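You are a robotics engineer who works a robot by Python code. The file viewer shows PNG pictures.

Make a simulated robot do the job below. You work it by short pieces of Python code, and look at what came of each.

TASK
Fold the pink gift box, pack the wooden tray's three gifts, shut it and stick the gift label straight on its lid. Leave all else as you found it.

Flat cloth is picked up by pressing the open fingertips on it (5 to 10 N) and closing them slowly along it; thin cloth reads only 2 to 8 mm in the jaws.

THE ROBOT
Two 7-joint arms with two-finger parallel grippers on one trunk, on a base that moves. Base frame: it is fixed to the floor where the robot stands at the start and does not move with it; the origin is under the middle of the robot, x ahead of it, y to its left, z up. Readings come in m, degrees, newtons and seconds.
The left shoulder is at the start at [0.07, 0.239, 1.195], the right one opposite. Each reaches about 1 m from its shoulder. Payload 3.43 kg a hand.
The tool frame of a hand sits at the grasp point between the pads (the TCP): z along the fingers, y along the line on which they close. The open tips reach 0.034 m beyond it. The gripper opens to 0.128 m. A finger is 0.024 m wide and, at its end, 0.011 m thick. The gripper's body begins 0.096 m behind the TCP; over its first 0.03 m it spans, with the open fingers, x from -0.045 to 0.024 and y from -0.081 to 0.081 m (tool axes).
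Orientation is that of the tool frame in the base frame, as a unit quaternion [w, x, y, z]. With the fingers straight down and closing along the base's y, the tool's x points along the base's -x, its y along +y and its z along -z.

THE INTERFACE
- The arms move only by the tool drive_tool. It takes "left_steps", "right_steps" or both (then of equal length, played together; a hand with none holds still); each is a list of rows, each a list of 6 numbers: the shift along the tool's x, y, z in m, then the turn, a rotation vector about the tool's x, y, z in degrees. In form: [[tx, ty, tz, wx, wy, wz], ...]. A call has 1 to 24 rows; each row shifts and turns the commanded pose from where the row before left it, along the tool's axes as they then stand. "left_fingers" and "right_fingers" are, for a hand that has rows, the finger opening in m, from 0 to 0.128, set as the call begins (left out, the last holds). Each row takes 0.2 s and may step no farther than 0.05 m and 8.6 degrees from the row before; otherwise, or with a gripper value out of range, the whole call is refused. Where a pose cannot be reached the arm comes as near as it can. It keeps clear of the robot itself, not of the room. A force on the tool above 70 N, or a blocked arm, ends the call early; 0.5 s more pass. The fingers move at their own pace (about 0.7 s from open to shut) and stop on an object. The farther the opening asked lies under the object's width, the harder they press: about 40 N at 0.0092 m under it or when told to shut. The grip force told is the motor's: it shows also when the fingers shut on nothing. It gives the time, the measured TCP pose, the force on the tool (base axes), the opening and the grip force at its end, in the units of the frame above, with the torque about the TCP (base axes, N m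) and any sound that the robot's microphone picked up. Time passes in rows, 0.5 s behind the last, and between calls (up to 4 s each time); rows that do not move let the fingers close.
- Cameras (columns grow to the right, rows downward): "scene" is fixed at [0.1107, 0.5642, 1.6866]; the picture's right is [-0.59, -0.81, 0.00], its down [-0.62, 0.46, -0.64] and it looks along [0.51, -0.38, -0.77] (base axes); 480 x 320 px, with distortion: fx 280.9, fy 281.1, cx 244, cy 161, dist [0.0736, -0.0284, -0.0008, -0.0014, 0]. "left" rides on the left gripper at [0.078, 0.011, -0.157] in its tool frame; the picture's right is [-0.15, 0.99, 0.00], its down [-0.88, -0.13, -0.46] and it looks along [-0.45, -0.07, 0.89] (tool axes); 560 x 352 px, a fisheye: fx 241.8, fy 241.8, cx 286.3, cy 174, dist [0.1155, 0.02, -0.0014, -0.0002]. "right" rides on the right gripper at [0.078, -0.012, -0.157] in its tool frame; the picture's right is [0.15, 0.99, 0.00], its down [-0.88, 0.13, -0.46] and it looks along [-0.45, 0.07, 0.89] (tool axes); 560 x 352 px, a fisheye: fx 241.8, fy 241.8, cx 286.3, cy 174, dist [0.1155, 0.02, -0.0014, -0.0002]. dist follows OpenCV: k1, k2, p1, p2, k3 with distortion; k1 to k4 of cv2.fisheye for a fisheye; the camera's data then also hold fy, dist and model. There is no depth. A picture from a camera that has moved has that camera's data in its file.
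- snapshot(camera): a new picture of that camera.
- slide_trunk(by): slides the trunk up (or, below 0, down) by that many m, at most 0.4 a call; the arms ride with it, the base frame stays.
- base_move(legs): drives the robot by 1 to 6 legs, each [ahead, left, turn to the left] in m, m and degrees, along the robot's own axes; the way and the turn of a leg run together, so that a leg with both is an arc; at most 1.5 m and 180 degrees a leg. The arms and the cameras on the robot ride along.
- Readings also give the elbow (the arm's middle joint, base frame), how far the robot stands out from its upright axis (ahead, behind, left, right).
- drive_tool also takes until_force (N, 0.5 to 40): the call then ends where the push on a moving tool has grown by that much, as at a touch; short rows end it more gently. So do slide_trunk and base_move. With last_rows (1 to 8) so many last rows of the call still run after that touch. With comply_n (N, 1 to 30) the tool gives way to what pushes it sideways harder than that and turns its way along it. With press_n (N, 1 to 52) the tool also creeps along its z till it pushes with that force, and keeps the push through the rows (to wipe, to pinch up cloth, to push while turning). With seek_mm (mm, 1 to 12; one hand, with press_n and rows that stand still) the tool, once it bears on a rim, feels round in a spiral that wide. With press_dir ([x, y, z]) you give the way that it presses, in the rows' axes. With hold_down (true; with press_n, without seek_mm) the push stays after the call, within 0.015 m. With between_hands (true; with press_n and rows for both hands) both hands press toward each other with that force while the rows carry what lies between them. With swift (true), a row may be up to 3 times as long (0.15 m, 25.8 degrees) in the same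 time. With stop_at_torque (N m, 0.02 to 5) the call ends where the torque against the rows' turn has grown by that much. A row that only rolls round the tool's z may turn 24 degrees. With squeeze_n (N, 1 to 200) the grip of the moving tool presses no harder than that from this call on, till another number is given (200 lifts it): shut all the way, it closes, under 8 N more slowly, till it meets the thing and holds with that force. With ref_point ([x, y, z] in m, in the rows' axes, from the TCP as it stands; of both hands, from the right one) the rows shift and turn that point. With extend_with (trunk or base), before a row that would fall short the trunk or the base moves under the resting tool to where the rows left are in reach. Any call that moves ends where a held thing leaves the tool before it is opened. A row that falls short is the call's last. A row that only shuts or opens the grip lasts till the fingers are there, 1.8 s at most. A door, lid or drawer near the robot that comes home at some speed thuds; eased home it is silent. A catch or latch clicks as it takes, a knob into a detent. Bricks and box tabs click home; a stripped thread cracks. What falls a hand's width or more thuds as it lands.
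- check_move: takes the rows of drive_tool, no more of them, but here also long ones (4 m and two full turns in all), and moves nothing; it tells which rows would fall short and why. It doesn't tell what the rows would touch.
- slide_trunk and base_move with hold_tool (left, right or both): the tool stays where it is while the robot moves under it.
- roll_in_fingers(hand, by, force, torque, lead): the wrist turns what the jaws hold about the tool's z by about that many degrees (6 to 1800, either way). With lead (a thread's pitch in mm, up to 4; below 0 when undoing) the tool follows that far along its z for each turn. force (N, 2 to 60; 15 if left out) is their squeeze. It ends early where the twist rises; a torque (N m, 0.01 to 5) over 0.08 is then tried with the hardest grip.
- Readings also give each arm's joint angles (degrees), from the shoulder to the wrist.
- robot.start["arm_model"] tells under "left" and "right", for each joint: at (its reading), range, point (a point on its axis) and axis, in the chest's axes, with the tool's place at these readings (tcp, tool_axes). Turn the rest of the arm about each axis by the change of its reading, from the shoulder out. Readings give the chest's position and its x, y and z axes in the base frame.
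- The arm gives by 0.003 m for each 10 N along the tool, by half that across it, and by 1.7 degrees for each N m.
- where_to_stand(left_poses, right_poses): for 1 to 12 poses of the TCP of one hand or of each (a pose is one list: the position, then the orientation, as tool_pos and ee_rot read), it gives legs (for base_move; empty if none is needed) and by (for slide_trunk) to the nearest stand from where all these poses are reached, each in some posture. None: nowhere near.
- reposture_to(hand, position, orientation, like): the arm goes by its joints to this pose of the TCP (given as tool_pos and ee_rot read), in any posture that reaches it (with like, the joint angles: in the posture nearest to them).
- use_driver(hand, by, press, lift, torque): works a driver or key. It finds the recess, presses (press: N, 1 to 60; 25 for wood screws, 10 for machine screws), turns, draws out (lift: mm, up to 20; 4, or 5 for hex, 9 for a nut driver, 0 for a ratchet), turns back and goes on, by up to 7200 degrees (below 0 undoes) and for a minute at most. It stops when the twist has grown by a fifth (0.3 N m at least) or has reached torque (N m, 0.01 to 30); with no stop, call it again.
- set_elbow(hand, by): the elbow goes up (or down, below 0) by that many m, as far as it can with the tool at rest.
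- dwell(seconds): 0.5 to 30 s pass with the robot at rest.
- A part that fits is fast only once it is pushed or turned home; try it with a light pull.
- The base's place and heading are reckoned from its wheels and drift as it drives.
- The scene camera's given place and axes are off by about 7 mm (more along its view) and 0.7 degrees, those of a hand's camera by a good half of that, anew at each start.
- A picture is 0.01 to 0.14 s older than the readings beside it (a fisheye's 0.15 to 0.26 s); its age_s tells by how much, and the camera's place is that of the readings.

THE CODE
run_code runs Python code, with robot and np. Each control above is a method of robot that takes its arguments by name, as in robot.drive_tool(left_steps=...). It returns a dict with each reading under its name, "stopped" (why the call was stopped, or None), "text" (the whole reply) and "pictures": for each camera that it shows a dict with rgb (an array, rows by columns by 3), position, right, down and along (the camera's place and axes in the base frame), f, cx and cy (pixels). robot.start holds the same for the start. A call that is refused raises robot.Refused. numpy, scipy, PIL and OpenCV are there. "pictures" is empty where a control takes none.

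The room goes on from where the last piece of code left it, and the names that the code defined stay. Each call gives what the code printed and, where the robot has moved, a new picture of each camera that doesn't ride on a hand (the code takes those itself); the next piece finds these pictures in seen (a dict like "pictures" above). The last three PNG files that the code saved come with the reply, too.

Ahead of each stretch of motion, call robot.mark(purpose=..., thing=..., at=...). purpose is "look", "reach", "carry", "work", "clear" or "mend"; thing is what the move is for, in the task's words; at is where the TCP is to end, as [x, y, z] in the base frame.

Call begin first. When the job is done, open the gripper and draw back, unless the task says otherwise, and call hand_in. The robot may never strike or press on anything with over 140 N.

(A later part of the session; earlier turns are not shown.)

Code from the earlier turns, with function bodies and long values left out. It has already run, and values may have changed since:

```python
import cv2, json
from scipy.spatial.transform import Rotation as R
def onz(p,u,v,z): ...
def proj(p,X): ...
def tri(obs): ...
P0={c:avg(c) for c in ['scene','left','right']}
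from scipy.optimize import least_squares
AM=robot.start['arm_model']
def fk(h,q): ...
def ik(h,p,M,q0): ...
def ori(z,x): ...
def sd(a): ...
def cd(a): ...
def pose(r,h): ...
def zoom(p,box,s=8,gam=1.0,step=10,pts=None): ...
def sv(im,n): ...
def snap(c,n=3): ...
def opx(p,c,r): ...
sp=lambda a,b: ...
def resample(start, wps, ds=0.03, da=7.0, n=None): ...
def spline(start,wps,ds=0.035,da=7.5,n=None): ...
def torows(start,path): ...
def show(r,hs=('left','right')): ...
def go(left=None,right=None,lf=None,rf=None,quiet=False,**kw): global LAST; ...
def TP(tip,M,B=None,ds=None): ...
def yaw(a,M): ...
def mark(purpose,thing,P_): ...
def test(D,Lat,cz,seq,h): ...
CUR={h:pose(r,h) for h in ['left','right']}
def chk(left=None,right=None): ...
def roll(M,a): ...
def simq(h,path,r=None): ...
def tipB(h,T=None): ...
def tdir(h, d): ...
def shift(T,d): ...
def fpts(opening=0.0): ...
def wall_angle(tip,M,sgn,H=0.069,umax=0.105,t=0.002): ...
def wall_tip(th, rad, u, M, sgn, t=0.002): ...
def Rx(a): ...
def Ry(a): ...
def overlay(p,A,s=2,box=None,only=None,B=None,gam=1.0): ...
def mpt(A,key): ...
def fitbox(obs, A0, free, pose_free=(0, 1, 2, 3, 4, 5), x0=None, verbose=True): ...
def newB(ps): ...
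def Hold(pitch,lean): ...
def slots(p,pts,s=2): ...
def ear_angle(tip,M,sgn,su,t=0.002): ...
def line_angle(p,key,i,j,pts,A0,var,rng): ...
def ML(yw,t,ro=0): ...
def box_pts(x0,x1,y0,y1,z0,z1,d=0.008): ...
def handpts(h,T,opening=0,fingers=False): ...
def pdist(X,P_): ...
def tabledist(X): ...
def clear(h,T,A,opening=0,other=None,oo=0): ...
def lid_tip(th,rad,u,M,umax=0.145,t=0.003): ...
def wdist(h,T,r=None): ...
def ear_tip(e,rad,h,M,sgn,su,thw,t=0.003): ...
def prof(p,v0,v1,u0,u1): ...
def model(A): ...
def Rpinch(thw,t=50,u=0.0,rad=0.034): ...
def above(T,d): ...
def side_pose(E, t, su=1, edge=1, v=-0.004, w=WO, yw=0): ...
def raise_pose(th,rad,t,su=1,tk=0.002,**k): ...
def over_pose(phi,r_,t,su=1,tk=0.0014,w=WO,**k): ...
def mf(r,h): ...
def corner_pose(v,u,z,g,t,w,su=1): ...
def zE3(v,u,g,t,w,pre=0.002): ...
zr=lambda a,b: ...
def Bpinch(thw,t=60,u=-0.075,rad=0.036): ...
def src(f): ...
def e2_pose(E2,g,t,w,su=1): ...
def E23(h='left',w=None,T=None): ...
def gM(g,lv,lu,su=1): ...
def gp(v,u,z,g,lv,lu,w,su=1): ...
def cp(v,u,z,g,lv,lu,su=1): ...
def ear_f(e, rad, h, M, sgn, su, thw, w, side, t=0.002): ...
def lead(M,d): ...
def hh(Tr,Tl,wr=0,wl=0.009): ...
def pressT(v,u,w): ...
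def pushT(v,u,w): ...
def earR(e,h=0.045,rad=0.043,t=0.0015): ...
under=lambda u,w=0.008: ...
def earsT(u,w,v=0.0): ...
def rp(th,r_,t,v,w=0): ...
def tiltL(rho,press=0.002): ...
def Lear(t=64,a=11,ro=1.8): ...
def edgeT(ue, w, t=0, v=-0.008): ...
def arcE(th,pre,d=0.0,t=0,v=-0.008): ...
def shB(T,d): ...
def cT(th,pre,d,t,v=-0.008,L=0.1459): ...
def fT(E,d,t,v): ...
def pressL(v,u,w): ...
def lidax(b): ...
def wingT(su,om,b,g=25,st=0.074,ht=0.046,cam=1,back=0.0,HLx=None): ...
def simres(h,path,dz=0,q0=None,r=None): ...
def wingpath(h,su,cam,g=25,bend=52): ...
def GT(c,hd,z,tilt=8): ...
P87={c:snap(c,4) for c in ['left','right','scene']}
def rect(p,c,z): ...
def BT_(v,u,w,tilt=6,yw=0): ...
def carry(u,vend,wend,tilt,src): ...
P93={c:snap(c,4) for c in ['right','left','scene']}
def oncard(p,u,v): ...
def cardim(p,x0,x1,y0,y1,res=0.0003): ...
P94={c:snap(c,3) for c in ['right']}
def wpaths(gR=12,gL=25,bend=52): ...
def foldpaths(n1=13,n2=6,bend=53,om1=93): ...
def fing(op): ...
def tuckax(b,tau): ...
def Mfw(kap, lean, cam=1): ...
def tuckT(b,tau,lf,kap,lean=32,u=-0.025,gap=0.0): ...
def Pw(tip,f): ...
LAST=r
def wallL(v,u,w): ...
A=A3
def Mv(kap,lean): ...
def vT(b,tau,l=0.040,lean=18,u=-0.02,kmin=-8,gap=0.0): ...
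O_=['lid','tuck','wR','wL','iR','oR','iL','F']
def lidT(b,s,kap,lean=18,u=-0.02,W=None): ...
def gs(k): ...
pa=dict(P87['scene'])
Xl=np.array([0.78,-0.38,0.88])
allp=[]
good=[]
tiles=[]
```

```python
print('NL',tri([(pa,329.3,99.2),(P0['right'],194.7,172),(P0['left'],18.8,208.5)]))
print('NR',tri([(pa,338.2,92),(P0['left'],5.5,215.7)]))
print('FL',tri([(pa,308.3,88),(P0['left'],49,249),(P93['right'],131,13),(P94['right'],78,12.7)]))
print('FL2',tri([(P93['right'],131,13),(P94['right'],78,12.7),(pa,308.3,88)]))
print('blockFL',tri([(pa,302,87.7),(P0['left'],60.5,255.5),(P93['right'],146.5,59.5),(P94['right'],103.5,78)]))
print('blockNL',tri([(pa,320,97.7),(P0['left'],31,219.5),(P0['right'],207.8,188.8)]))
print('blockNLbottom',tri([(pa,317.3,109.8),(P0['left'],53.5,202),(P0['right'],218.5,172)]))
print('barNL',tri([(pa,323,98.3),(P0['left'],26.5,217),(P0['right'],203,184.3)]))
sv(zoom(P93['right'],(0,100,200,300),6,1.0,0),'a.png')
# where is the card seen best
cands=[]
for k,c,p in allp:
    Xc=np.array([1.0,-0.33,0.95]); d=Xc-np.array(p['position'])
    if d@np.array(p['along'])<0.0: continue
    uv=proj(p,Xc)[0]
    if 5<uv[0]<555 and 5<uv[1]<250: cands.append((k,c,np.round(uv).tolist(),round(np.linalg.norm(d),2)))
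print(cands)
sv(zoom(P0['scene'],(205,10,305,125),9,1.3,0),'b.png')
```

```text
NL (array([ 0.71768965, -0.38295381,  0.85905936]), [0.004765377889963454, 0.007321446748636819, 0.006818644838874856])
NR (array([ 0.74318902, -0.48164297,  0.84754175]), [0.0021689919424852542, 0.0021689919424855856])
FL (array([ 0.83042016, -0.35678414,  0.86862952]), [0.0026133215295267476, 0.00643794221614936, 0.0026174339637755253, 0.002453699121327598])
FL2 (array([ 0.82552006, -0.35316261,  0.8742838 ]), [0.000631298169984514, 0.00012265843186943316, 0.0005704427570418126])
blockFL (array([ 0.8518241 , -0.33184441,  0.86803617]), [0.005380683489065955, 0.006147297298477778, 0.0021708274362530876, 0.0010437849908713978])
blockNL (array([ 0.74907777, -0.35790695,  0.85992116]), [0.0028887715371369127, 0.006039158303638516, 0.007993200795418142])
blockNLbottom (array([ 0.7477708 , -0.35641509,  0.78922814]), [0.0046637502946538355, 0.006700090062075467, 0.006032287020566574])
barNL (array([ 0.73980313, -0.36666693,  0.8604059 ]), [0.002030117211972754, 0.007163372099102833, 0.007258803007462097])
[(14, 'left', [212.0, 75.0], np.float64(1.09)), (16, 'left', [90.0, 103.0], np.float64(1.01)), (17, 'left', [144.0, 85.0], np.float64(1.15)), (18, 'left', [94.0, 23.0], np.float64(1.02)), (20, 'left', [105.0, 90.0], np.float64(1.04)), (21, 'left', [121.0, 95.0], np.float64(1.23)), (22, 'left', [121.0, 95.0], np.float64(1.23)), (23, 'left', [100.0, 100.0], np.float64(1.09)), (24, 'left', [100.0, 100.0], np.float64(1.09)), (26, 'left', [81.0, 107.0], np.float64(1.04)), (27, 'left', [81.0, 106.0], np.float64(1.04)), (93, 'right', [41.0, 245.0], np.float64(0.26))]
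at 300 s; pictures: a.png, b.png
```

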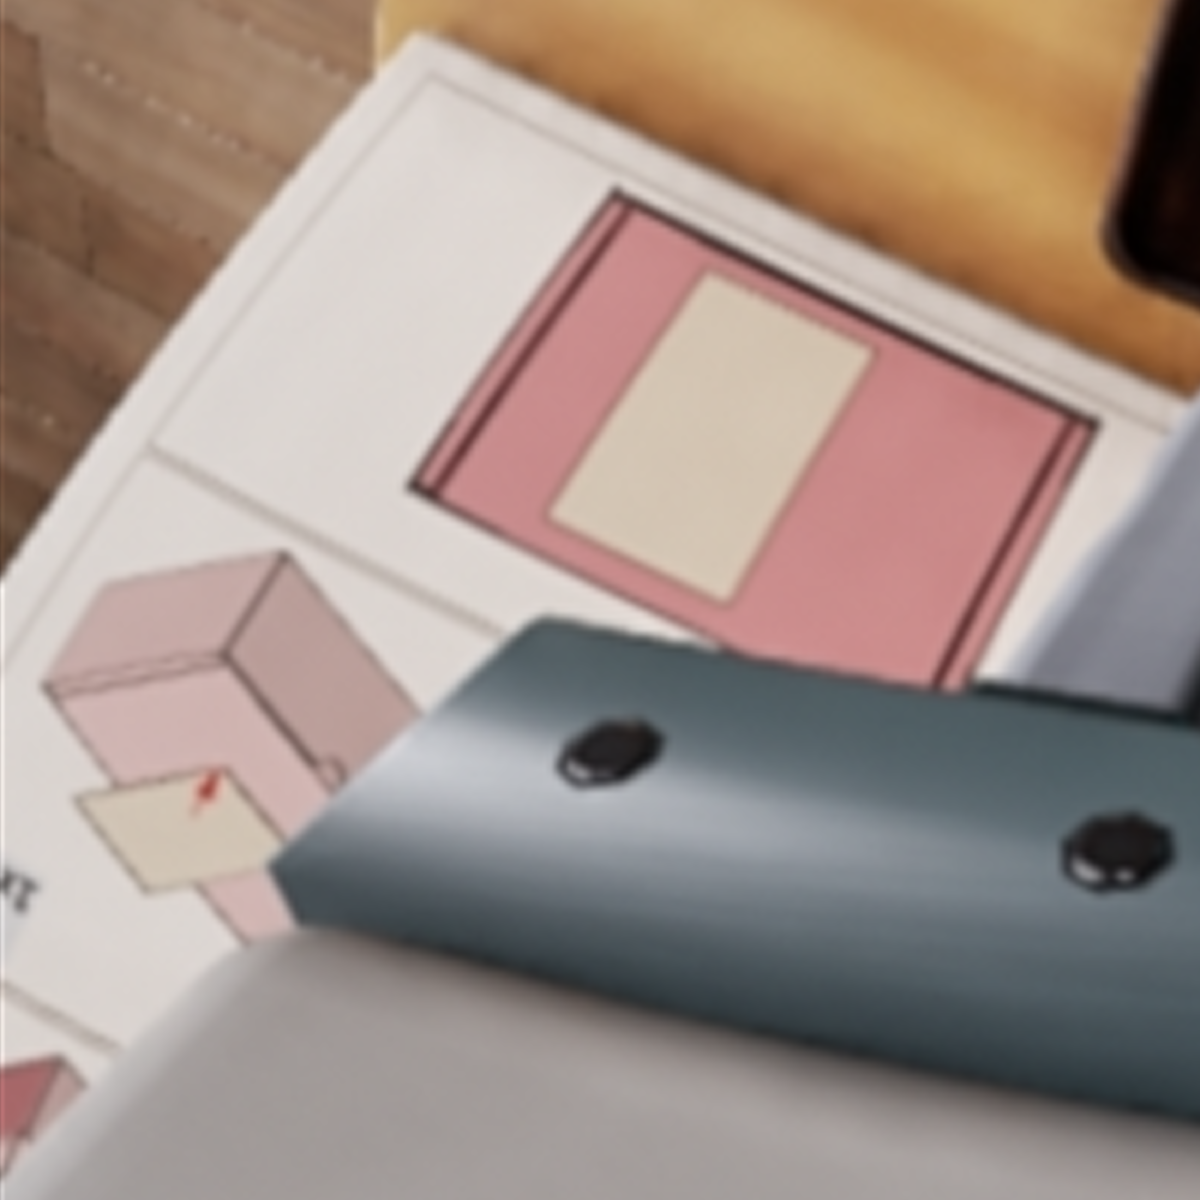

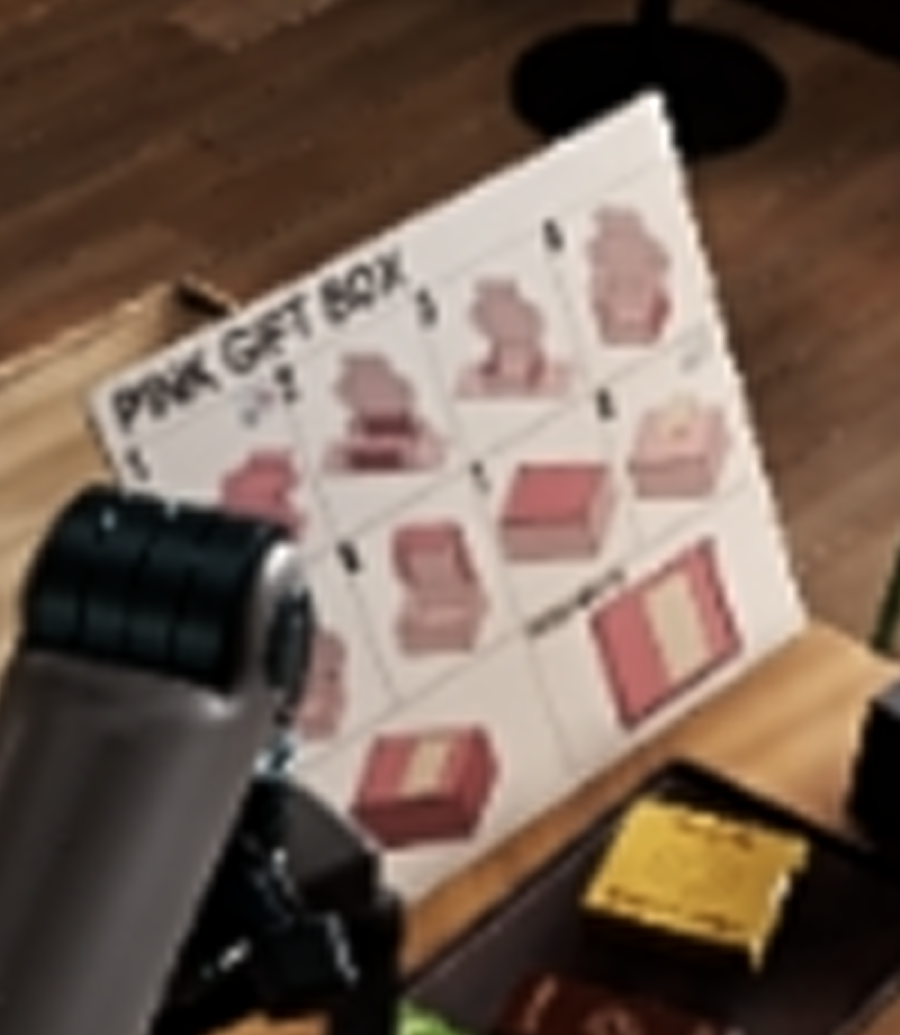

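```python
LE=np.array([0.7148,-0.4105,0.874]); LH=9.5
def LT(d,dz=0,th=0,cam=1,side=0,yw=0,E=None,hd=None):
    # tip centre d past the label's near edge, dz above; fingers along the label, pitched down by th; camera to the left for cam=1
    E=LE if E is None else E; hd=LH if hd is None else hd
    f=np.array([cd(hd),sd(hd),0.]); l=np.array([-sd(hd),cd(hd),0.]); M=yaw(yw,ori(f*cd(th)-np.array([0,0,sd(th)]),cam*l))
    return (E+f*d+l*side+[0,0,dz]-0.034*M[:,2],M)
def PT(v,u,w,th,cam=1):
    return TP([v,u,w],ori([cd(th),0,-sd(th)],[0,cam,0]))
up=shB(CUR['right'],[0,-0.01,0.06])
p1=spline(CUR['right'],[up,LT(-0.06,0.10,40,side=0.25),LT(-0.06,0.06,30),LT(-0.03,0.003,3),LT(0.017,0,0)])
print(len(p1)); simq('right',p1); chk(right=p1)
p2=spline(p1[-1],[LT(-0.08,0.06,0),PT(-0.12,-0.25,0.17,8),PT(-0.045,-0.02,0.11,8),PT(-0.045,-0.02,0.083,8)])
print(len(p2)); simq('right',p1+p2); chk(right=p1+p2)
```

```text
31
2 [ 82.  39. -79. 104. -90.  82. -19.] 0.0 elb [-0.21 -0.41  0.35]
5 [  83.   47.  -80.  123. -100.   84.   -5.] 0.0 elb [-0.24 -0.45  0.37]
8 [  69.   53.  -61.  141. -106.  101.    4.] 12.2 elb [-0.28 -0.49  0.31]
11 [ 47.  61. -29. 141. -91. 112.  -7.] 87.6 elb [-0.36 -0.54  0.27]
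14 [-20.  42.  65. 141. -81. 112. -58.] 125.4 elb [-0.64 -0.51  0.11]
17 [ -63.   13.   83.  141.  -76.   63. -107.] 90.5 elb [-0.93 -0.36  0.21]
20 [ -63.    7.   88.  141.  -89.   59. -106.] 22.1 elb [-0.94 -0.31  0.2 ]
23 [ -60.    9.   90.  126.  -88.   58. -118.] 0.0 elb [-0.93 -0.33  0.19]
26 [ -50.    7.   88.  116.  -82.   56. -135.] 0.0 elb [-0.89 -0.31  0.12]
29 [ -31.    3.   89.  103.  -69.   58. -163.] 0.0 elb [-0.79 -0.27  0.03]
30 [ -28.    6.   87.  101.  -71.   56. -164.] 0.0 elb [-0.76 -0.29  0.02]
right hand would fall short: row 7, 8, 9, 10, 11, 12, 13, 14, 15, 16, 17, 18, 19, 20, 21, 22, 23, 24 (row 7: joint 4 at its end (1 is at the shoulder); short by 0.006 m and 1.0 degrees; another posture of the arm reaches the last pose; with extend_with the robot looks for a place from which the rows are in reach)
28
2 [ 82.  39. -79. 104. -90.  82. -19.] 0.0 elb [-0.21 -0.41  0.35]
5 [  83.   47.  -80.  123. -100.   84.   -5.] 0.0 elb [-0.24 -0.45  0.37]
8 [  69.   53.  -61.  141. -106.  101.    4.] 12.2 elb [-0.28 -0.49  0.31]
11 [ 47.  61. -29. 141. -91. 112.  -7.] 87.6 elb [-0.36 -0.54  0.27]
14 [-20.  42.  65. 141. -81. 112. -58.] 125.4 elb [-0.64 -0.51  0.11]
17 [ -63.   13.   83.  141.  -76.   63. -107.] 90.5 elb [-0.93 -0.36  0.21]
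20 [ -63.    7.   88.  141.  -89.   59. -106.] 22.1 elb [-0.94 -0.31  0.2 ]
23 [ -60.    9.   90.  126.  -88.   58. -118.] 0.0 elb [-0.93 -0.33  0.19]
26 [ -50.    7.   88.  116.  -82.   56. -135.] 0.0 elb [-0.89 -0.31  0.12]
29 [ -31.    3.   89.  103.  -69.   58. -163.] 0.0 elb [-0.79 -0.27  0.03]
32 [ -34.    2.   93.  106.  -65.   60. -161.] 0.0 elb [-0.81 -0.26  0.04]
35 [ -37.    1.   95.  110.  -63.   61. -157.] 0.0 elb [-0.83 -0.26  0.06]
38 [ -37.   -0.   90.  119.  -68.   57. -151.] 0.0 elb [-0.83 -0.25  0.05]
41 [ -34.   -2.   81.  133.  -83.   52. -139.] 0.0 elb [-0.81 -0.23  0.04]
44 [ -45.    9.   52.  141. -104.   25. -122.] 16.2 elb [-0.85 -0.31  0.08]
47 [ -36.   20.   27.  141. -154.   19.  -82.] 38.8 elb [-0.77 -0.38  0.06]
50 [ -17.    6.   15.  141. -161.   34.  -95.] 39.7 elb [-0.66 -0.26 -0.02]
53 [  -7.  -20.   12.  141. -161.   49. -121.] 24.8 elb [-0.61 -0.06 -0.01]
56 [  -9.  -20.    1.  130. -161.   34. -125.] 46.1 elb [-0.62 -0.05 -0.01]
58 [ -11.  -20.   -1.  123. -161.   25. -127.] 41.0 elb [-0.64 -0.05 -0.  ]
right hand would fall short: row 4, 5, 6, 7, 8, 9, 10, 11, 12, 13, 14, 15, 16, 17, 18, 19, 20, 21, 22, 23, 24 (row 4: joint 4 at its end (1 is at the shoulder); short by 0.005 m and 1.0 degrees; another posture of the arm reaches the last pose; with extend_with the robot looks for a place from which the rows are in reach)
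at 300 s; pictures: scene
```

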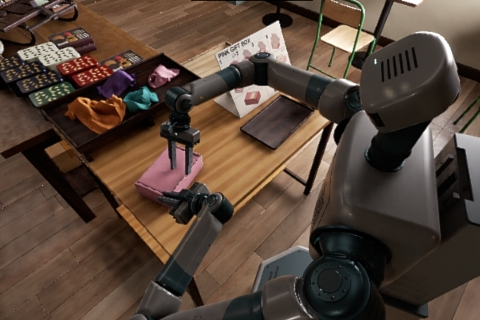

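```python
c0=np.array(LAST['chest position']); A0=np.array(LAST['chest axes']).T
print(c0,np.round(A0,3)); print([ (k,LAST[k]) for k in LAST if 'base' in k or 'stand' in k or 'trunk' in k])
print(AM['right']['range'])
B0=np.array([0.173,0.128,33.5])
def moveB(T,b0,b1):
    Rz=R.from_euler('z',b1[2]-b0[2],degrees=True).as_matrix()
    return (Rz@(T[0]-[b0[0],b0[1],0])+[b1[0],b1[1],0],Rz@T[1])
def simb(h,path,q,b,dz=0,pr=3):
    c,Ac=moveB((c0+[0,0,dz],A0),B0,b); out=[]; es=[]
    for i,p in enumerate(path):
        q,e=ik(h,Ac.T@(p[0]-c),Ac.T@p[1],q); out.append(q); es.append(e)
        if pr and (i%pr==pr-1 or i==len(path)-1): print(i,np.round(q),round(e,1),'elb',np.round(c+Ac@fk(h,q)[2][3],2))
    return np.array(out),np.array(es)
q0=np.array(LAST['right_joint angles'],float)
qs,_=simb('right',spline(CUR['right'],[up]),q0,B0,pr=0)
for b in [(0.0,0.0,10),(-0.05,0.0,10),(0.0,0.05,0),(-0.03,0.05,20)]:
    S=moveB(up,B0,b)
    p1=spline(S,[LT(-0.06,0.08,35),LT(-0.03,0.003,3),LT(0.017,0,0)],ds=0.05,da=8.5)
    p2=spline(p1[-1],[LT(-0.08,0.06,0),PT(-0.12,-0.25,0.17,8),PT(-0.045,-0.02,0.11,8),PT(-0.045,-0.02,0.083,8)],ds=0.05)
    print(b,len(p1),len(p2),np.round(S[0],2)); simb('right',p1+p2,qs[-1],b,pr=4)
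```

```text
[0.179  0.1306 1.1985] [[ 0.834 -0.551  0.003]
 [ 0.551  0.834  0.002]
 [-0.004  0.     1.   ]]
[('trunk travel left (down, up)', [-0.679, 0.261]), ('stands out', [0.683, 0.299, 0.466, 0.544])]
[[-66.0, 170.0], [-23.0, 147.0], [-147.0, 147.0], [2.0, 144.0], [-164.0, 164.0], [-115.0, 115.0], [-172.0, 172.0]]
(0.0, 0.0, 10) 22 27 [ 0.63 -0.02  0.97]
3 [ 79.  62. -77. 116. -97.  76. -32.] 0.0 elb [ 0.4  -0.54  1.16]
7 [  75.   82.  -78.  122. -109.   61.  -43.] 0.0 elb [ 0.27 -0.62  1.18]
11 [  70.   94.  -83.  125. -129.   41.  -39.] 0.0 elb [ 0.19 -0.65  1.2 ]
15 [ 126.  101. -144.  125. -161.   30.  -26.] 9.6 elb [ 0.15 -0.65  1.14]
19 [ 118.   99. -144.  114. -161.    9.  -28.] 85.1 elb [ 0.15 -0.65  1.15]
23 [ -24.   40.   20.  117. -159.    9.  -67.] 0.0 elb [ 0.06 -0.52  0.89]
27 [ -25.   43.   20.  123. -158.   14.  -66.] 0.0 elb [ 0.06 -0.54  0.91]
31 [  -6.   36.    5.  126. -161.   31.  -70.] 0.0 elb [ 0.15 -0.48  0.85]
35 [  13.    6.    0.  120. -161.   49.  -98.] 0.0 elb [ 0.24 -0.25  0.79]
39 [  21.  -20.    5.  105. -161.   49. -125.] 11.9 elb [ 0.26 -0.05  0.84]
43 [  25.  -20.  -10.   89. -161.   33. -119.] 37.9 elb [ 0.28 -0.04  0.85]
47 [  29.  -20.  -23.   70. -161.   16. -112.] 56.2 elb [ 0.3  -0.03  0.87]
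48 [  28.  -20.  -23.   66. -161.   12. -113.] 52.6 elb [ 0.3  -0.03  0.86]
(-0.05, 0.0, 10) 22 27 [ 0.58 -0.02  0.97]
3 [ 80.  61. -77. 113. -97.  76. -34.] 0.0 elb [ 0.35 -0.54  1.16]
7 [  75.   79.  -77.  117. -108.   61.  -45.] 0.0 elb [ 0.24 -0.61  1.18]
11 [  70.   89.  -80.  118. -126.   42.  -43.] 0.0 elb [ 0.18 -0.64  1.19]
15 [ -17.   78.    2.  118. -161.   32.  -28.] 0.0 elb [ 0.14 -0.64  1.11]
19 [ -11.   43.    9.  106. -161.   12.  -65.] 0.0 elb [ 0.08 -0.52  0.89]
23 [ -16.   42.   15.  111. -160.   10.  -66.] 0.0 elb [ 0.06 -0.52  0.89]
27 [ -16.   45.   14.  116. -158.   15.  -65.] 0.0 elb [ 0.06 -0.54  0.9 ]
31 [   2.   38.   -0.  118. -161.   29.  -69.] 0.0 elb [ 0.15 -0.48  0.86]
35 [  18.   11.   -3.  112. -161.   44.  -94.] 0.0 elb [ 0.24 -0.27  0.81]
39 [  28.  -20.    8.   96. -161.   47. -127.] 8.0 elb [ 0.25 -0.05  0.86]
43 [  31.  -20.   -7.   79. -161.   30. -120.] 31.6 elb [ 0.27 -0.04  0.87]
47 [  36.  -20.  -21.   59. -161.   13. -110.] 49.2 elb [ 0.29 -0.02  0.9 ]
48 [  36.  -20.  -22.   55. -161.    9. -110.] 46.0 elb [ 0.29 -0.02  0.89]
(0.0, 0.05, 0) 20 27 [ 0.61 -0.08  0.97]
3 [ 79.  60. -77. 111. -98.  74. -38.] 0.0 elb [ 0.31 -0.55  1.16]
7 [  74.   76.  -77.  115. -110.   55.  -51.] 0.0 elb [ 0.2  -0.6   1.17]
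11 [  65.   84.  -78.  117. -136.   33.  -43.] 0.0 elb [ 0.14 -0.61  1.17]
15 [  -3.   62.   -9.  111. -161.   20.  -48.] 0.0 elb [ 0.09 -0.57  0.99]
19 [   5.   45.  -10.   94. -161.    1.  -64.] 0.0 elb [ 0.13 -0.49  0.89]
23 [ -14.   51.    6.  113. -158.    6.  -61.] 0.0 elb [ 0.04 -0.52  0.93]
27 [  -2.   49.   -4.  117. -159.   16.  -62.] 0.0 elb [ 0.09 -0.51  0.92]
31 [  15.   33.  -17.  117. -161.   34.  -71.] 0.0 elb [ 0.2  -0.41  0.85]
35 [  22.   -3.  -10.  108. -161.   47. -104.] 0.0 elb [ 0.26 -0.16  0.81]
39 [  25.  -20.  -10.   94. -161.   43. -119.] 14.7 elb [ 0.27 -0.04  0.85]
43 [  29.  -20.  -28.   76. -161.   25. -109.] 45.2 elb [ 0.29 -0.03  0.87]
46 [  30.  -20.  -34.   65. -161.   14. -106.] 48.6 elb [ 0.29 -0.03  0.87]
(-0.03, 0.05, 20) 29 27 [0.59 0.14 0.97]
3 [ 79.  63. -77. 118. -93.  79. -29.] 0.0 elb [ 0.45 -0.42  1.16]
7 [ 76.  85. -77. 124. -98.  69. -42.] 0.0 elb [ 0.33 -0.53  1.19]
11 [  74.  100.  -81.  122. -103.   53.  -55.] 0.0 elb [ 0.23 -0.57  1.22]
15 [  74.  108.  -88.  119. -110.   36.  -59.] 0.0 elb [ 0.17 -0.58  1.23]
19 [  83.  111. -100.  119. -130.   26.  -47.] 0.0 elb [ 0.14 -0.58  1.21]
23 [ 124.  122. -138.  115. -161.   16.  -40.] 0.0 elb [ 0.1  -0.56  1.06]
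27 [ 154.  144. -144.  101.  -85.   16. -141.] 11.5 elb [ 0.1  -0.44  0.88]
31 [ 140.  143. -139.  113.  -85.    6. -135.] 0.0 elb [ 0.03 -0.48  0.93]
35 [ 148.  144. -140.  117. -113.   17. -109.] 0.0 elb [ 0.06 -0.46  0.9 ]
39 [ 167.  144. -144.  121. -114.   45. -107.] 54.9 elb [ 0.16 -0.42  0.87]
43 [ 167.  144. -144.  128. -104.   51. -110.] 200.8 elb [ 0.16 -0.42  0.87]
47 [ 167.  144. -144.  135. -101.   55. -106.] 338.7 elb [ 0.16 -0.42  0.87]
51 [ 167.  144. -144.  141.  -98.   59. -103.] 467.0 elb [ 0.16 -0.42  0.87]
55 [ 167.  144. -144.  141.  -95.   64. -104.] 542.1 elb [ 0.16 -0.42  0.87]
at 300 s; pictures: none, as the robot has not moved
```

```python
def ikq3(h,T,b,q3,seeds,dz=0):
    c,Ac=moveB((c0+[0,0,dz],A0),B0,b); p=Ac.T@(T[0]-c); M=Ac.T@T[1]
    rg=np.array(AM[h]['range']); lo=rg[:,0]+1; hi=rg[:,1]-1; out=[]
    for s0 in seeds:
        def f(q):
            a,bb,_=fk(h,q); return np.r_[(a-p)*1000,np.degrees(R.from_matrix(bb@M.T).as_rotvec())*3,(q[2]-q3)*0.3]
        s=least_squares(f,np.clip(s0,lo+.1,hi-.1),bounds=(lo,hi),max_nfev=80)
        if np.linalg.norm(s.fun[:6])<1 and not any(np.abs(s.x-o).max()<3 for o in out): out.append(s.x)
    return [(np.round(q).astype(int).tolist(),np.round(c+Ac@fk(h,q)[2][3],2).tolist()) for q in out]
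print(np.round(fk('right',np.array([0,0,0,2,0,0,0.]))[2],3), np.round(fk('right',np.array([0,0,0,2,0,0,0.]))[0],3))
for b in [(0.09,0.07,33.5),(0.09,0.07,20),(0.05,0.045,25),(0.05,0.045,15),(0.01,0.02,20)]:
    print(b)
    for nm,T in (('grasp',LT(0.017,0,0)),('back',LT(-0.07,0.05,0)),('mid',PT(-0.10,-0.35,0.16,8)),('place',PT(-0.045,-0.02,0.083,8))):
        print('  ',nm,[ikq3('right',T,b,q3,[[10,30,q3,110,10,-30,90]]) for q3 in (0,-30)])
```

```text
[[ 0.065 -0.163  0.001]
 [ 0.065 -0.239  0.001]
 [ 0.065 -0.239 -0.128]
 [ 0.099 -0.239 -0.428]
 [ 0.071 -0.239 -0.536]
 [ 0.08  -0.239 -0.765]
 [ 0.082 -0.239 -0.82 ]] [ 0.089 -0.239 -1.001]
(0.09, 0.07, 33.5)
   grasp [[], []]
   back [[], []]
   mid [[([-6, 46, 0, 129, -3, -45, 138], [0.45, -0.35, 0.9])], [([1, 65, -21, 129, -20, -50, 171], [0.52, -0.39, 1.01])]]
   place [[([4, -22, -4, 111, -25, -33, 91], [0.24, 0.08, 0.81])], [([13, 5, -30, 111, -40, -53, 134], [0.39, -0.04, 0.79])]]
(0.09, 0.07, 20)
   grasp [[], []]
   back [[], []]
   mid [[([11, 16, 0, 122, 17, -50, 93], [0.38, -0.2, 0.8])], [([20, 44, -30, 122, -5, -45, 143], [0.46, -0.36, 0.91])]]
   place [[([7, -22, -19, 101, -31, -33, 100], [0.26, 0.06, 0.81])], [([12, -11, -30, 101, -38, -41, 120], [0.31, 0.0, 0.8])]]
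(0.05, 0.045, 25)
   grasp [[], []]
   back [[], []]
   mid [[([13, 21, 0, 118, 14, -47, 100], [0.39, -0.23, 0.82])], [([21, 48, -30, 118, -7, -45, 149], [0.47, -0.36, 0.93])]]
   place [[([13, -22, -11, 97, -30, -31, 99], [0.25, 0.06, 0.82])], [([19, -6, -30, 97, -39, -44, 129], [0.34, -0.02, 0.81])]]
(0.05, 0.045, 15)
   grasp [[([-41, 72, 0, 106, 99, 41, 59], [0.22, -0.58, 1.08])], [([-24, 85, -30, 106, 105, 57, 63], [0.29, -0.58, 1.14])]]
   back [[], []]
   mid [[([20, 3, 0, 111, 19, -50, 78], [0.36, -0.15, 0.81])], [([27, 31, -30, 111, 2, -42, 127], [0.42, -0.32, 0.88])]]
   place [[([16, -22, -23, 88, -35, -31, 110], [0.27, 0.03, 0.83])], [([19, -17, -30, 88, -38, -36, 121], [0.3, 0.01, 0.82])]]
(0.01, 0.02, 20)
   grasp [[([-44, 75, 0, 105, 104, 47, 58], [0.25, -0.59, 1.09])], []]
   back [[([-45, 36, 37, 119, -32, -2, 171], [0.04, -0.51, 0.94])], []]
   mid [[([22, 9, 0, 106, 17, -46, 84], [0.36, -0.18, 0.82])], [([29, 34, -30, 106, 0, -41, 132], [0.43, -0.33, 0.9])]]
   place [[([21, -22, -16, 83, -35, -29, 110], [0.26, 0.04, 0.84])], [([26, -12, -30, 83, -39, -38, 130], [0.32, -0.02, 0.84])]]
at 300 s; pictures: none, as the robot has not moved
```

```python
CM=-1
look=LT(-0.07,0.06,10,CM)
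pA=spline(look,[LT(-0.025,0.002,2,CM),LT(0.017,0,0,CM)],ds=0.03)
pB=spline(pA[-1],[LT(-0.05,0.04,0,CM),LT(-0.06,0.09,0,CM,side=0.12),PT(-0.10,-0.30,0.16,8,CM),PT(-0.045,-0.02,0.115,8,CM),PT(-0.045,-0.02,0.083,8,CM)],ds=0.05)
for b,dz in [((0.04,0.05,5),0),((0.04,0.10,5),0),((0.08,0.10,0),0),((0.04,0.10,10),0),((0.06,0.08,5),0.08),((0.08,0.12,5),0.1),((0.0,0.08,10),0)]:
    s=ikq3('right',look,b,0,[[0,40,0,110,0,-30,0]],dz)
    print(b,dz,s)
    if not s: continue
    qq,es=simb('right',pA+pB,np.array(s[0][0],float),b,dz,pr=0)
    for i in (len(pA)-1,len(pA)+2,len(pA)+8,len(pA)+14,len(qq)-4,len(qq)-1): print('    ',i,np.round(qq[i]),round(es[i],1))
```

```text
(0.04, 0.05, 5) 0 [([-44, 67, 20, 122, -34, -18, 10], [0.08, -0.59, 1.07])]
     3 [-11.  45.   4. 102. -47.  -1.   2.] 0.0
     6 [-29.  51.  15. 117. -44.  -8.   5.] 0.0
     12 [ -1.  54. -23. 135. -26. -40. -19.] 0.0
     18 [ 33.  33. -46. 114.  -9. -44. -37.] 0.0
     27 [ 39.  -6. -58.  87. -27. -51. -36.] 0.0
     30 [ 36. -10. -59.  78. -37. -45. -29.] 0.0
(0.04, 0.1, 5) 0 [([-45, 63, 27, 115, -23, -7, -2], [0.06, -0.53, 1.05])]
     3 [-12.  46.   9.  96. -32.   7. -12.] 0.0
     6 [-30.  49.  21. 111. -29.   1.  -8.] 0.0
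     12 [-10.  55. -11. 132. -22. -32. -19.] 0.0
     18 [ 30.  38. -42. 115.  -5. -39. -38.] 0.0
     27 [ 36.  -1. -55.  94. -24. -51. -40.] 0.0
     30 [ 32.  -5. -57.  87. -33. -45. -35.] 0.0
(0.08, 0.1, 0) 0 [([-43, 67, 22, 118, -39, -9, 14], [0.06, -0.54, 1.06])]
     3 [-10.  44.   6.  99. -49.   7.   3.] 0.0
     6 [-28.  50.  17. 114. -45.   1.   7.] 0.0
     12 [ -4.  58. -22. 135. -28. -34. -14.] 0.0
     18 [ 33.  37. -49. 118.  -8. -42. -35.] 0.0
     27 [ 37.  -3. -63.  96. -26. -54. -37.] 0.0
     30 [ 33.  -7. -65.  88. -34. -49. -31.] 0.0
(0.04, 0.1, 10) 0 []
(0.06, 0.08, 5) 0.08 [([-47, 81, 0, 112, -77, -37, 59], [0.16, -0.58, 1.21])]
     3 [  -7.   60.  -24.   89. -107.  -29.   75.] 0.0
     6 [-30.  70. -12. 106. -93. -37.  64.] 0.0
     12 [ -6.  59. -31. 126. -54. -37.   9.] 0.0
     18 [ 30.  39. -54. 110. -27. -37. -17.] 0.0
     27 [ 37.   0. -66.  86. -35. -48. -22.] 0.0
     30 [ 33.  -4. -67.  76. -46. -44. -13.] 0.0
(0.08, 0.12, 5) 0.1 [([-58, 88, 0, 106, 96, 48, -108], [0.21, -0.54, 1.26])]
     3 [ -9.  61. -26.  83.  65.  35. -94.] 0.0
     6 [ -33.   72.  -14.  100.   80.   43. -105.] 0.0
     12 [ -15.   61.  -25.  123.  115.   35. -157.] 0.0
     18 [  43.   50.  -78.  111.  139.   43. -169.] 0.0
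     27 [  59.    8. -102.   92.  151.   67. -169.] 0.0
     30 [  54.    3. -104.   82.  146.   65. -165.] 0.0
(0.0, 0.08, 10) 0 [([-46, 61, 30, 115, -18, -9, -7], [0.06, -0.54, 1.04])]
     3 [-13.  46.  12.  95. -27.   5. -16.] 0.0
     6 [-31.  48.  24. 111. -25.  -1. -13.] 0.0
     12 [-11.  53.  -6. 130. -19. -32. -23.] 0.0
     18 [ 29.  39. -37. 111.  -4. -38. -39.] 0.0
     27 [ 38.   0. -50.  90. -24. -48. -41.] 0.0
     30 [ 34.  -4. -50.  82. -33. -42. -35.] 0.0
at 300 s; pictures: none, as the robot has not moved
```

```python
look=LT(-0.055,0.05,8,CM)
pA=spline(look,[LT(-0.025,0.002,2,CM),LT(0.017,0,0,CM)],ds=0.03)
pB=spline(pA[-1],[LT(-0.04,0.04,0,CM),LT(-0.04,0.09,0,CM,side=0.12),PT(-0.09,-0.30,0.16,8,CM),PT(-0.045,-0.02,0.115,8,CM),PT(-0.045,-0.02,0.083,8,CM)],ds=0.05)
for b,dz in [((0.06,0.04,3),0),((0.04,0.02,5),0),((0.03,0.0,8),0),((0.06,0.04,-5),0)]:
  for q3 in (-10,-35):
    s=ikq3('right',look,b,q3,[[-30,70,q3,110,-80,-30,60]],dz)
    print(b,dz,s)
    if not s: continue
    qq,es=simb('right',pA+pB,np.array(s[0][0],float),b,dz,pr=0)
    for i in (len(pA)-1,len(pA)+2,len(pA)+8,len(pA)+14,len(qq)-1): print('    ',i,np.round(qq[i]),round(es[i],1))
def LP(v,u,w,t=10,yw=0): return BT_(v,u,w,t,yw)
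rdy=TP([-0.05,0.14,0.135],ori([sd(45),0,-cd(45)],[-1,0,0]))
ql,_=simb('left',spline(CUR['left'],[rdy]),np.array(LAST['left_joint angles'],float),B0,pr=9)
B1=np.array([0.05,0.03,4.0]); q=ql[-1]
for f in np.linspace(0,1,8)[1:]:
    qq,e=simb('left',[rdy],q,B0+(B1-B0)*f,pr=0); q=qq[-1]; print(np.round(q),np.round(e,1))
simb('left',spline(rdy,[LP(0.04,-0.02,0.15),LP(0.04,-0.02,0.07),LP(-0.045,-0.02,0.07)]),q,B1,pr=3);
```

```text
(0.06, 0.04, 3) 0 [([-34, 89, -10, 121, -61, -42, 47], [0.19, -0.62, 1.17])]
     3 [ -6.  63. -21. 105. -78. -24.  46.] 0.0
     6 [-24.  77. -14. 121. -68. -38.  42.] 0.0
     12 [ 15.  55. -42. 134. -29. -47. -13.] 0.0
     18 [ 42.  31. -57. 110. -12. -46. -29.] 0.0
     29 [ 40. -10. -69.  78. -36. -51. -21.] 0.0
(0.06, 0.04, 3) 0 [([-10, 90, -35, 121, -62, -42, 48], [0.19, -0.62, 1.17])]
     3 [  2.  69. -36. 105. -77. -32.  50.] 0.0
     6 [ -7.  83. -36. 121. -68. -46.  47.] 0.0
     12 [ 20.  58. -50. 134. -32. -50.  -7.] 0.0
     18 [ 45.  32. -62. 110. -14. -47. -23.] 0.0
     29 [ 43.  -9. -73.  78. -35. -53. -17.] 0.0
(0.04, 0.02, 5) 0 [([-31, 86, -10, 122, -56, -40, 40], [0.18, -0.64, 1.15])]
     3 [ -6.  61. -20. 105. -73. -24.  40.] 0.0
     6 [-22.  74. -13. 121. -64. -37.  36.] 0.0
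     12 [ 16.  53. -42. 132. -28. -49. -15.] 0.0
     18 [ 42.  29. -56. 107. -13. -46. -29.] 0.0
     29 [ 41. -12. -67.  72. -37. -48. -20.] 0.0
(0.04, 0.02, 5) 0 [([-8, 88, -35, 122, -57, -43, 44], [0.19, -0.64, 1.16])]
     3 [  3.  68. -36. 105. -73. -33.  46.] 0.0
     6 [ -6.  82. -36. 121. -65. -46.  43.] 0.0
     12 [ 22.  56. -50. 132. -31. -51.  -8.] 0.0
     18 [ 46.  31. -61. 107. -14. -47. -23.] 0.0
     29 [ 45. -11. -72.  72. -35. -51. -15.] 0.0
(0.03, 0.0, 8) 0 [([-37, 91, -10, 124, -57, -49, 45], [0.22, -0.65, 1.18])]
     3 [ -8.  64. -21. 106. -70. -29.  39.] 0.0
     6 [-25.  77. -15. 123. -63. -44.  37.] 0.0
     12 [ 15.  53. -41. 133. -29. -51. -14.] 0.0
     18 [ 41.  30. -54. 107. -13. -47. -29.] 0.0
     29 [ 42. -12. -65.  70. -38. -48. -18.] 0.0
(0.03, 0.0, 8) 0 [([-11, 90, -35, 124, -56, -48, 44], [0.22, -0.65, 1.18])]
     3 [  0.  70. -36. 106. -70. -38.  44.] 0.0
     6 [ -8.  83. -36. 123. -63. -51.  42.] 0.0
     12 [ 20.  56. -48. 133. -32. -54.  -9.] 0.0
     18 [ 45.  32. -59. 107. -15. -48. -23.] 0.0
     29 [ 45. -11. -70.  70. -36. -50. -15.] 0.0
(0.06, 0.04, -5) 0 [([-8, 62, -10, 119, -9, -16, -23], [0.08, -0.58, 0.99])]
     3 [  3.  44. -14. 101. -18.  -3. -29.] 0.0
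     6 [ -8.  51.  -6. 118. -15. -12. -27.] 0.0
     12 [ 14.  38. -33. 129. -11. -40. -41.] 0.0
     18 [ 37.  16. -49. 104.  -4. -41. -49.] 0.0
     29 [ 35. -20. -65.  70. -39. -41. -28.] 0.0
(0.06, 0.04, -5) 0 [([6, 74, -35, 119, -44, -25, 21], [0.11, -0.62, 1.07])]
     3 [  7.  52. -26. 101. -72. -12.  32.] 0.0
     6 [  1.  66. -28. 118. -57. -25.  25.] 0.0
     12 [ 28.  49. -54. 129. -26. -45. -16.] 0.0
     18 [ 48.  23. -66. 104. -12. -43. -26.] 0.0
     29 [ 42. -17. -76.  70. -35. -47. -17.] 0.0
2 [  65.   25.  -74.  126.   28. -103.   79.] 0.0 elb [0.33 0.69 1.04]
[  65.   30.  -73.  126.   29. -101.   79.] [0.]
[ 65.  35. -71. 126.  29. -99.  79.] [0.]
[ 64.  41. -69. 126.  30. -98.  78.] [0.]
[ 63.  46. -68. 125.  31. -95.  78.] [0.]
[ 62.  52. -66. 125.  32. -93.  78.] [0.]
[ 61.  58. -65. 124.  33. -90.  78.] [0.]
[ 59.  65. -64. 123.  34. -86.  79.] [0.]
2 [ 71.  46. -63.  97.  50. -93.  66.] 0.0 elb [0.39 0.58 1.11]
5 [ 78.  33. -62.  70.  60. -97.  54.] 0.0 elb [0.46 0.51 1.13]
8 [ 74.  30. -63.  62.  61. -94.  50.] 0.0 elb [0.47 0.49 1.11]
11 [ 70.  34. -62.  75.  61. -95.  58.] 0.0 elb [0.44 0.51 1.09]
12 [ 68.  37. -62.  85.  62. -98.  64.] 0.0 elb [0.43 0.53 1.08]
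at 300 s; pictures: none, as the robot has not moved
```

```python
rdy=BT_(-0.035,0.135,0.145,32)
pl=spline(CUR['left'],[shB(CUR['left'],[0,0.006,0.018]),rdy],ds=0.02,da=6)
upR=shB(CUR['right'],[-0.005,-0.03,0.075])
pr_=spline(CUR['right'],[shB(CUR['right'],[0,0,0.02]),upR],n=len(pl))
print(len(pl),len(pr_)); chk(left=pl,right=pr_)
print(clear('left',rdy,A,0.012,upR,0.052))
mark('clear','pink gift box',upR)
r=go(left=pl,right=pr_)
P109={c:snap(c,3) for c in ('scene','left','right')}
sv(overlay(P109['right'],A,2,only=O_),'b.png')
sv(overlay(P109['left'],A,2,only=O_),'c.png')
sv(zoom(P109['scene'],(110,110,250,230),8,0.8,20),'a.png')
```

```text
6 6
every row is in reach
body: oL 181 F 182 iL 182 | fing: oL 70 iL 71 wL 72 | hands 63
t 301.4 stopped: None
left tip(v,u,w) [-34.1 134.7 143.3] z [ 0.53 -0.   -0.85] F [-0.6 -0.3  0.8] M [-0.01 -0.03  0.01] w 0.0119 0.1 q [  70.   22.  -68.  117.   45. -104.   74.] err [ 0.9 -0.2 -1.6] 0.2
right tip(v,u,w) [-51.7 -36.9 145.2] z [-0.04  0.31 -0.95] F [-0.9  0.8  0. ] M [-0.   -0.01 -0.01] w 0.0521 0.0 q [ 82.  40. -77. 102. -85.  83. -23.] err [ 0.8  1.6 -0.7] 0.3
  | left joints allow a turn about the tool's z of: [290.0, -110.0]
  | right joints allow a turn about the tool's z of: [190.0, -140.0]
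  | stops so far: 1, the hardest at 73 N
at 301 s; pictures: scene, b.png, c.png, a.png
```

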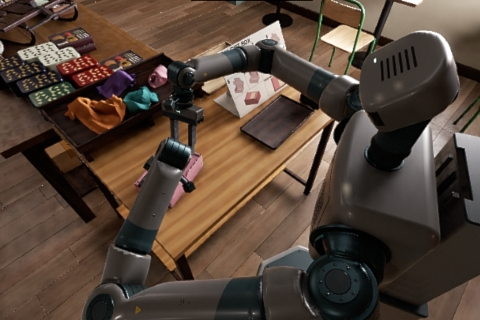

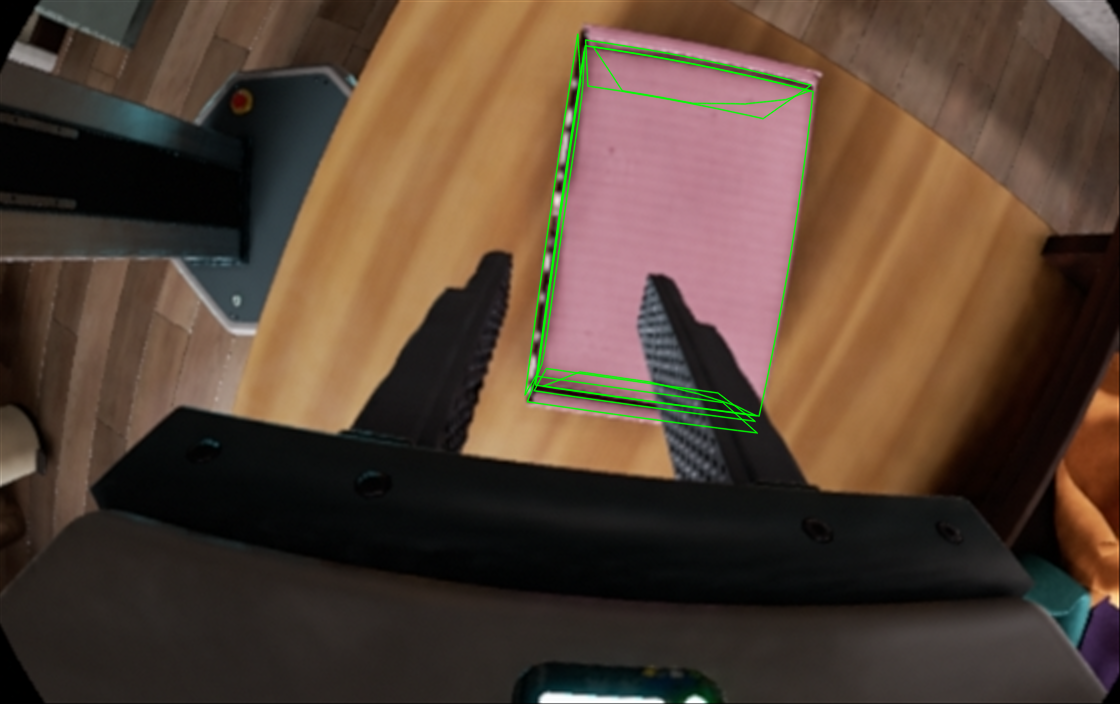

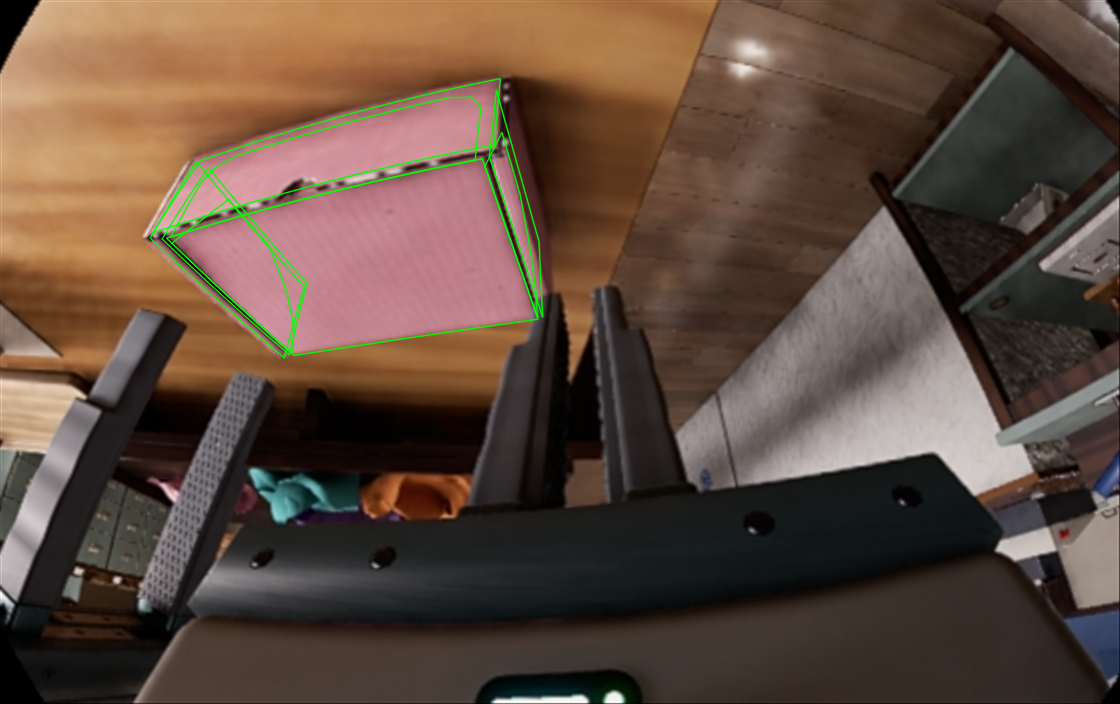

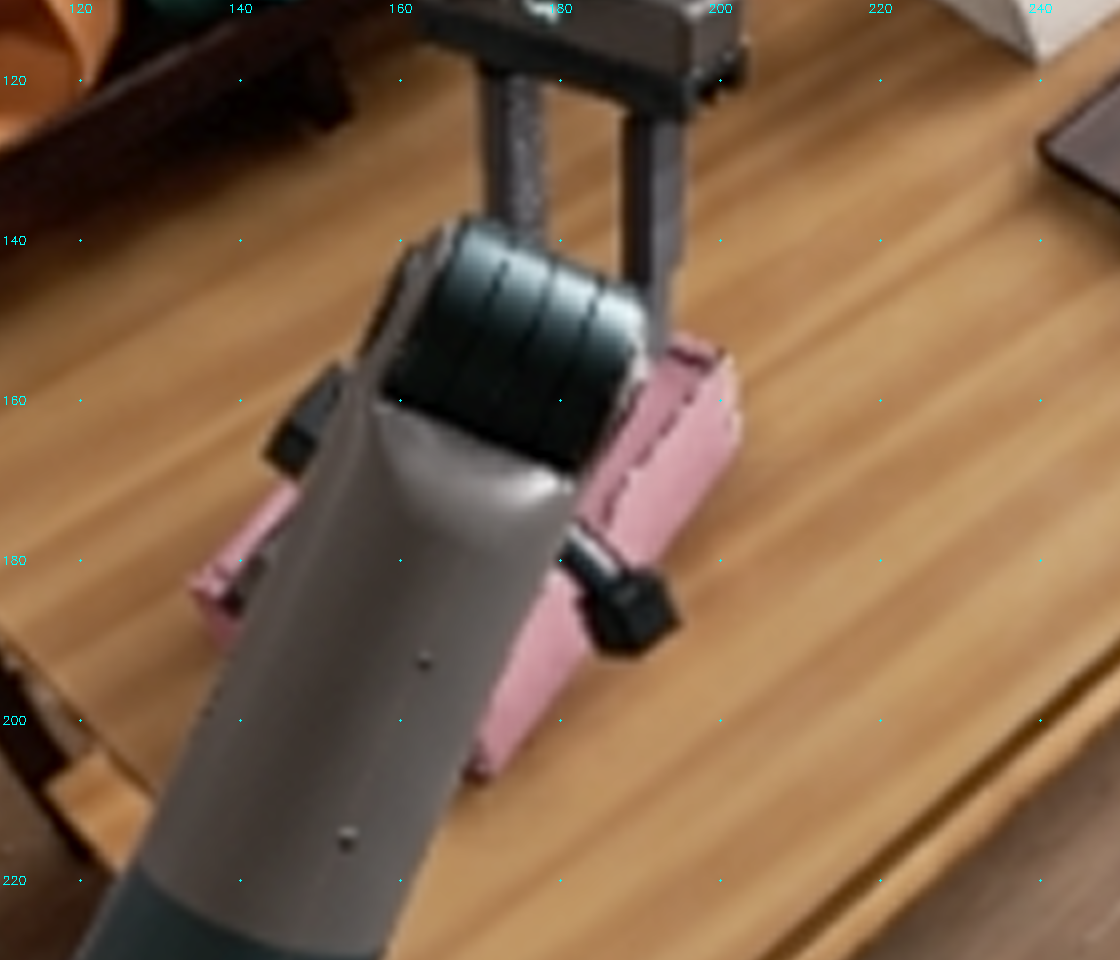

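```python
Sx=moveB(CUR['right'],B0,B1); print(np.round(Sx[0],3))
mark('reach','gift label',Sx)
r=robot.base_move(legs=[[-0.15,-0.054,-29.5]],hold_tool='left'); LAST=r
CUR['left']=pose(r,'left'); CUR['right']=pose(r,'right')
print(r['text'])
P110={c:snap(c,3) for c in ('scene','left','right')}
sv(overlay(P110['left'],A,2,only=O_),'c.png')
sv(zoom(P110['right'],(0,0,560,352),2,0.8,0),'b.png')
sv(zoom(P110['scene'],(0,0,480,320),3,0.9,0),'a.png')
```

```text
[ 0.666 -0.072  0.981]
time: 306.3
left_tool_pos: [0.6753, 0.4982, 0.9749]
left_ee_rot: [0.265, -0.23, 0.934, 0.064]
left_wrist_force: [0.2, -0.3, 0.1]
left_moment: [0.0, 0.02, -0.01]
left_gripper_width: 0.0119
left_gripper_force: 0.2
left_joint angles: [63.2, 60.7, -57.4, 112.6, 51.3, -91.1, 67.6]
left_elbow: [0.2989, 0.6445, 1.1093]
right_tool_pos: [0.6638, -0.0745, 0.9814]
right_ee_rot: [-0.126, 0.712, 0.684, 0.096]
right_wrist_force: [-0.1, 0.2, 1.2]
right_moment: [0.01, 0.01, 0.01]
right_gripper_width: 0.0521
right_gripper_force: 0.2
right_joint angles: [81.9, 40.1, -76.7, 102.3, -85.0, 83.5, -22.9]
right_elbow: [0.4936, -0.4394, 1.1574]
trunk travel left (down, up): [-0.679, 0.261]
robot x, y, heading: [0.0556, 0.0267, 3.5]
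stands out: [0.684, 0.299, 0.685, 0.569]
chest position: [0.0557, 0.0299, 1.1985]
chest axes: [[0.9981, 0.0619, -0.0041], [-0.0619, 0.9981, -0.0008], [0.004, 0.001, 1.0]]
stops so far: 1, the hardest at 73 N
at 306 s; pictures: scene, c.png, b.png, a.png
```

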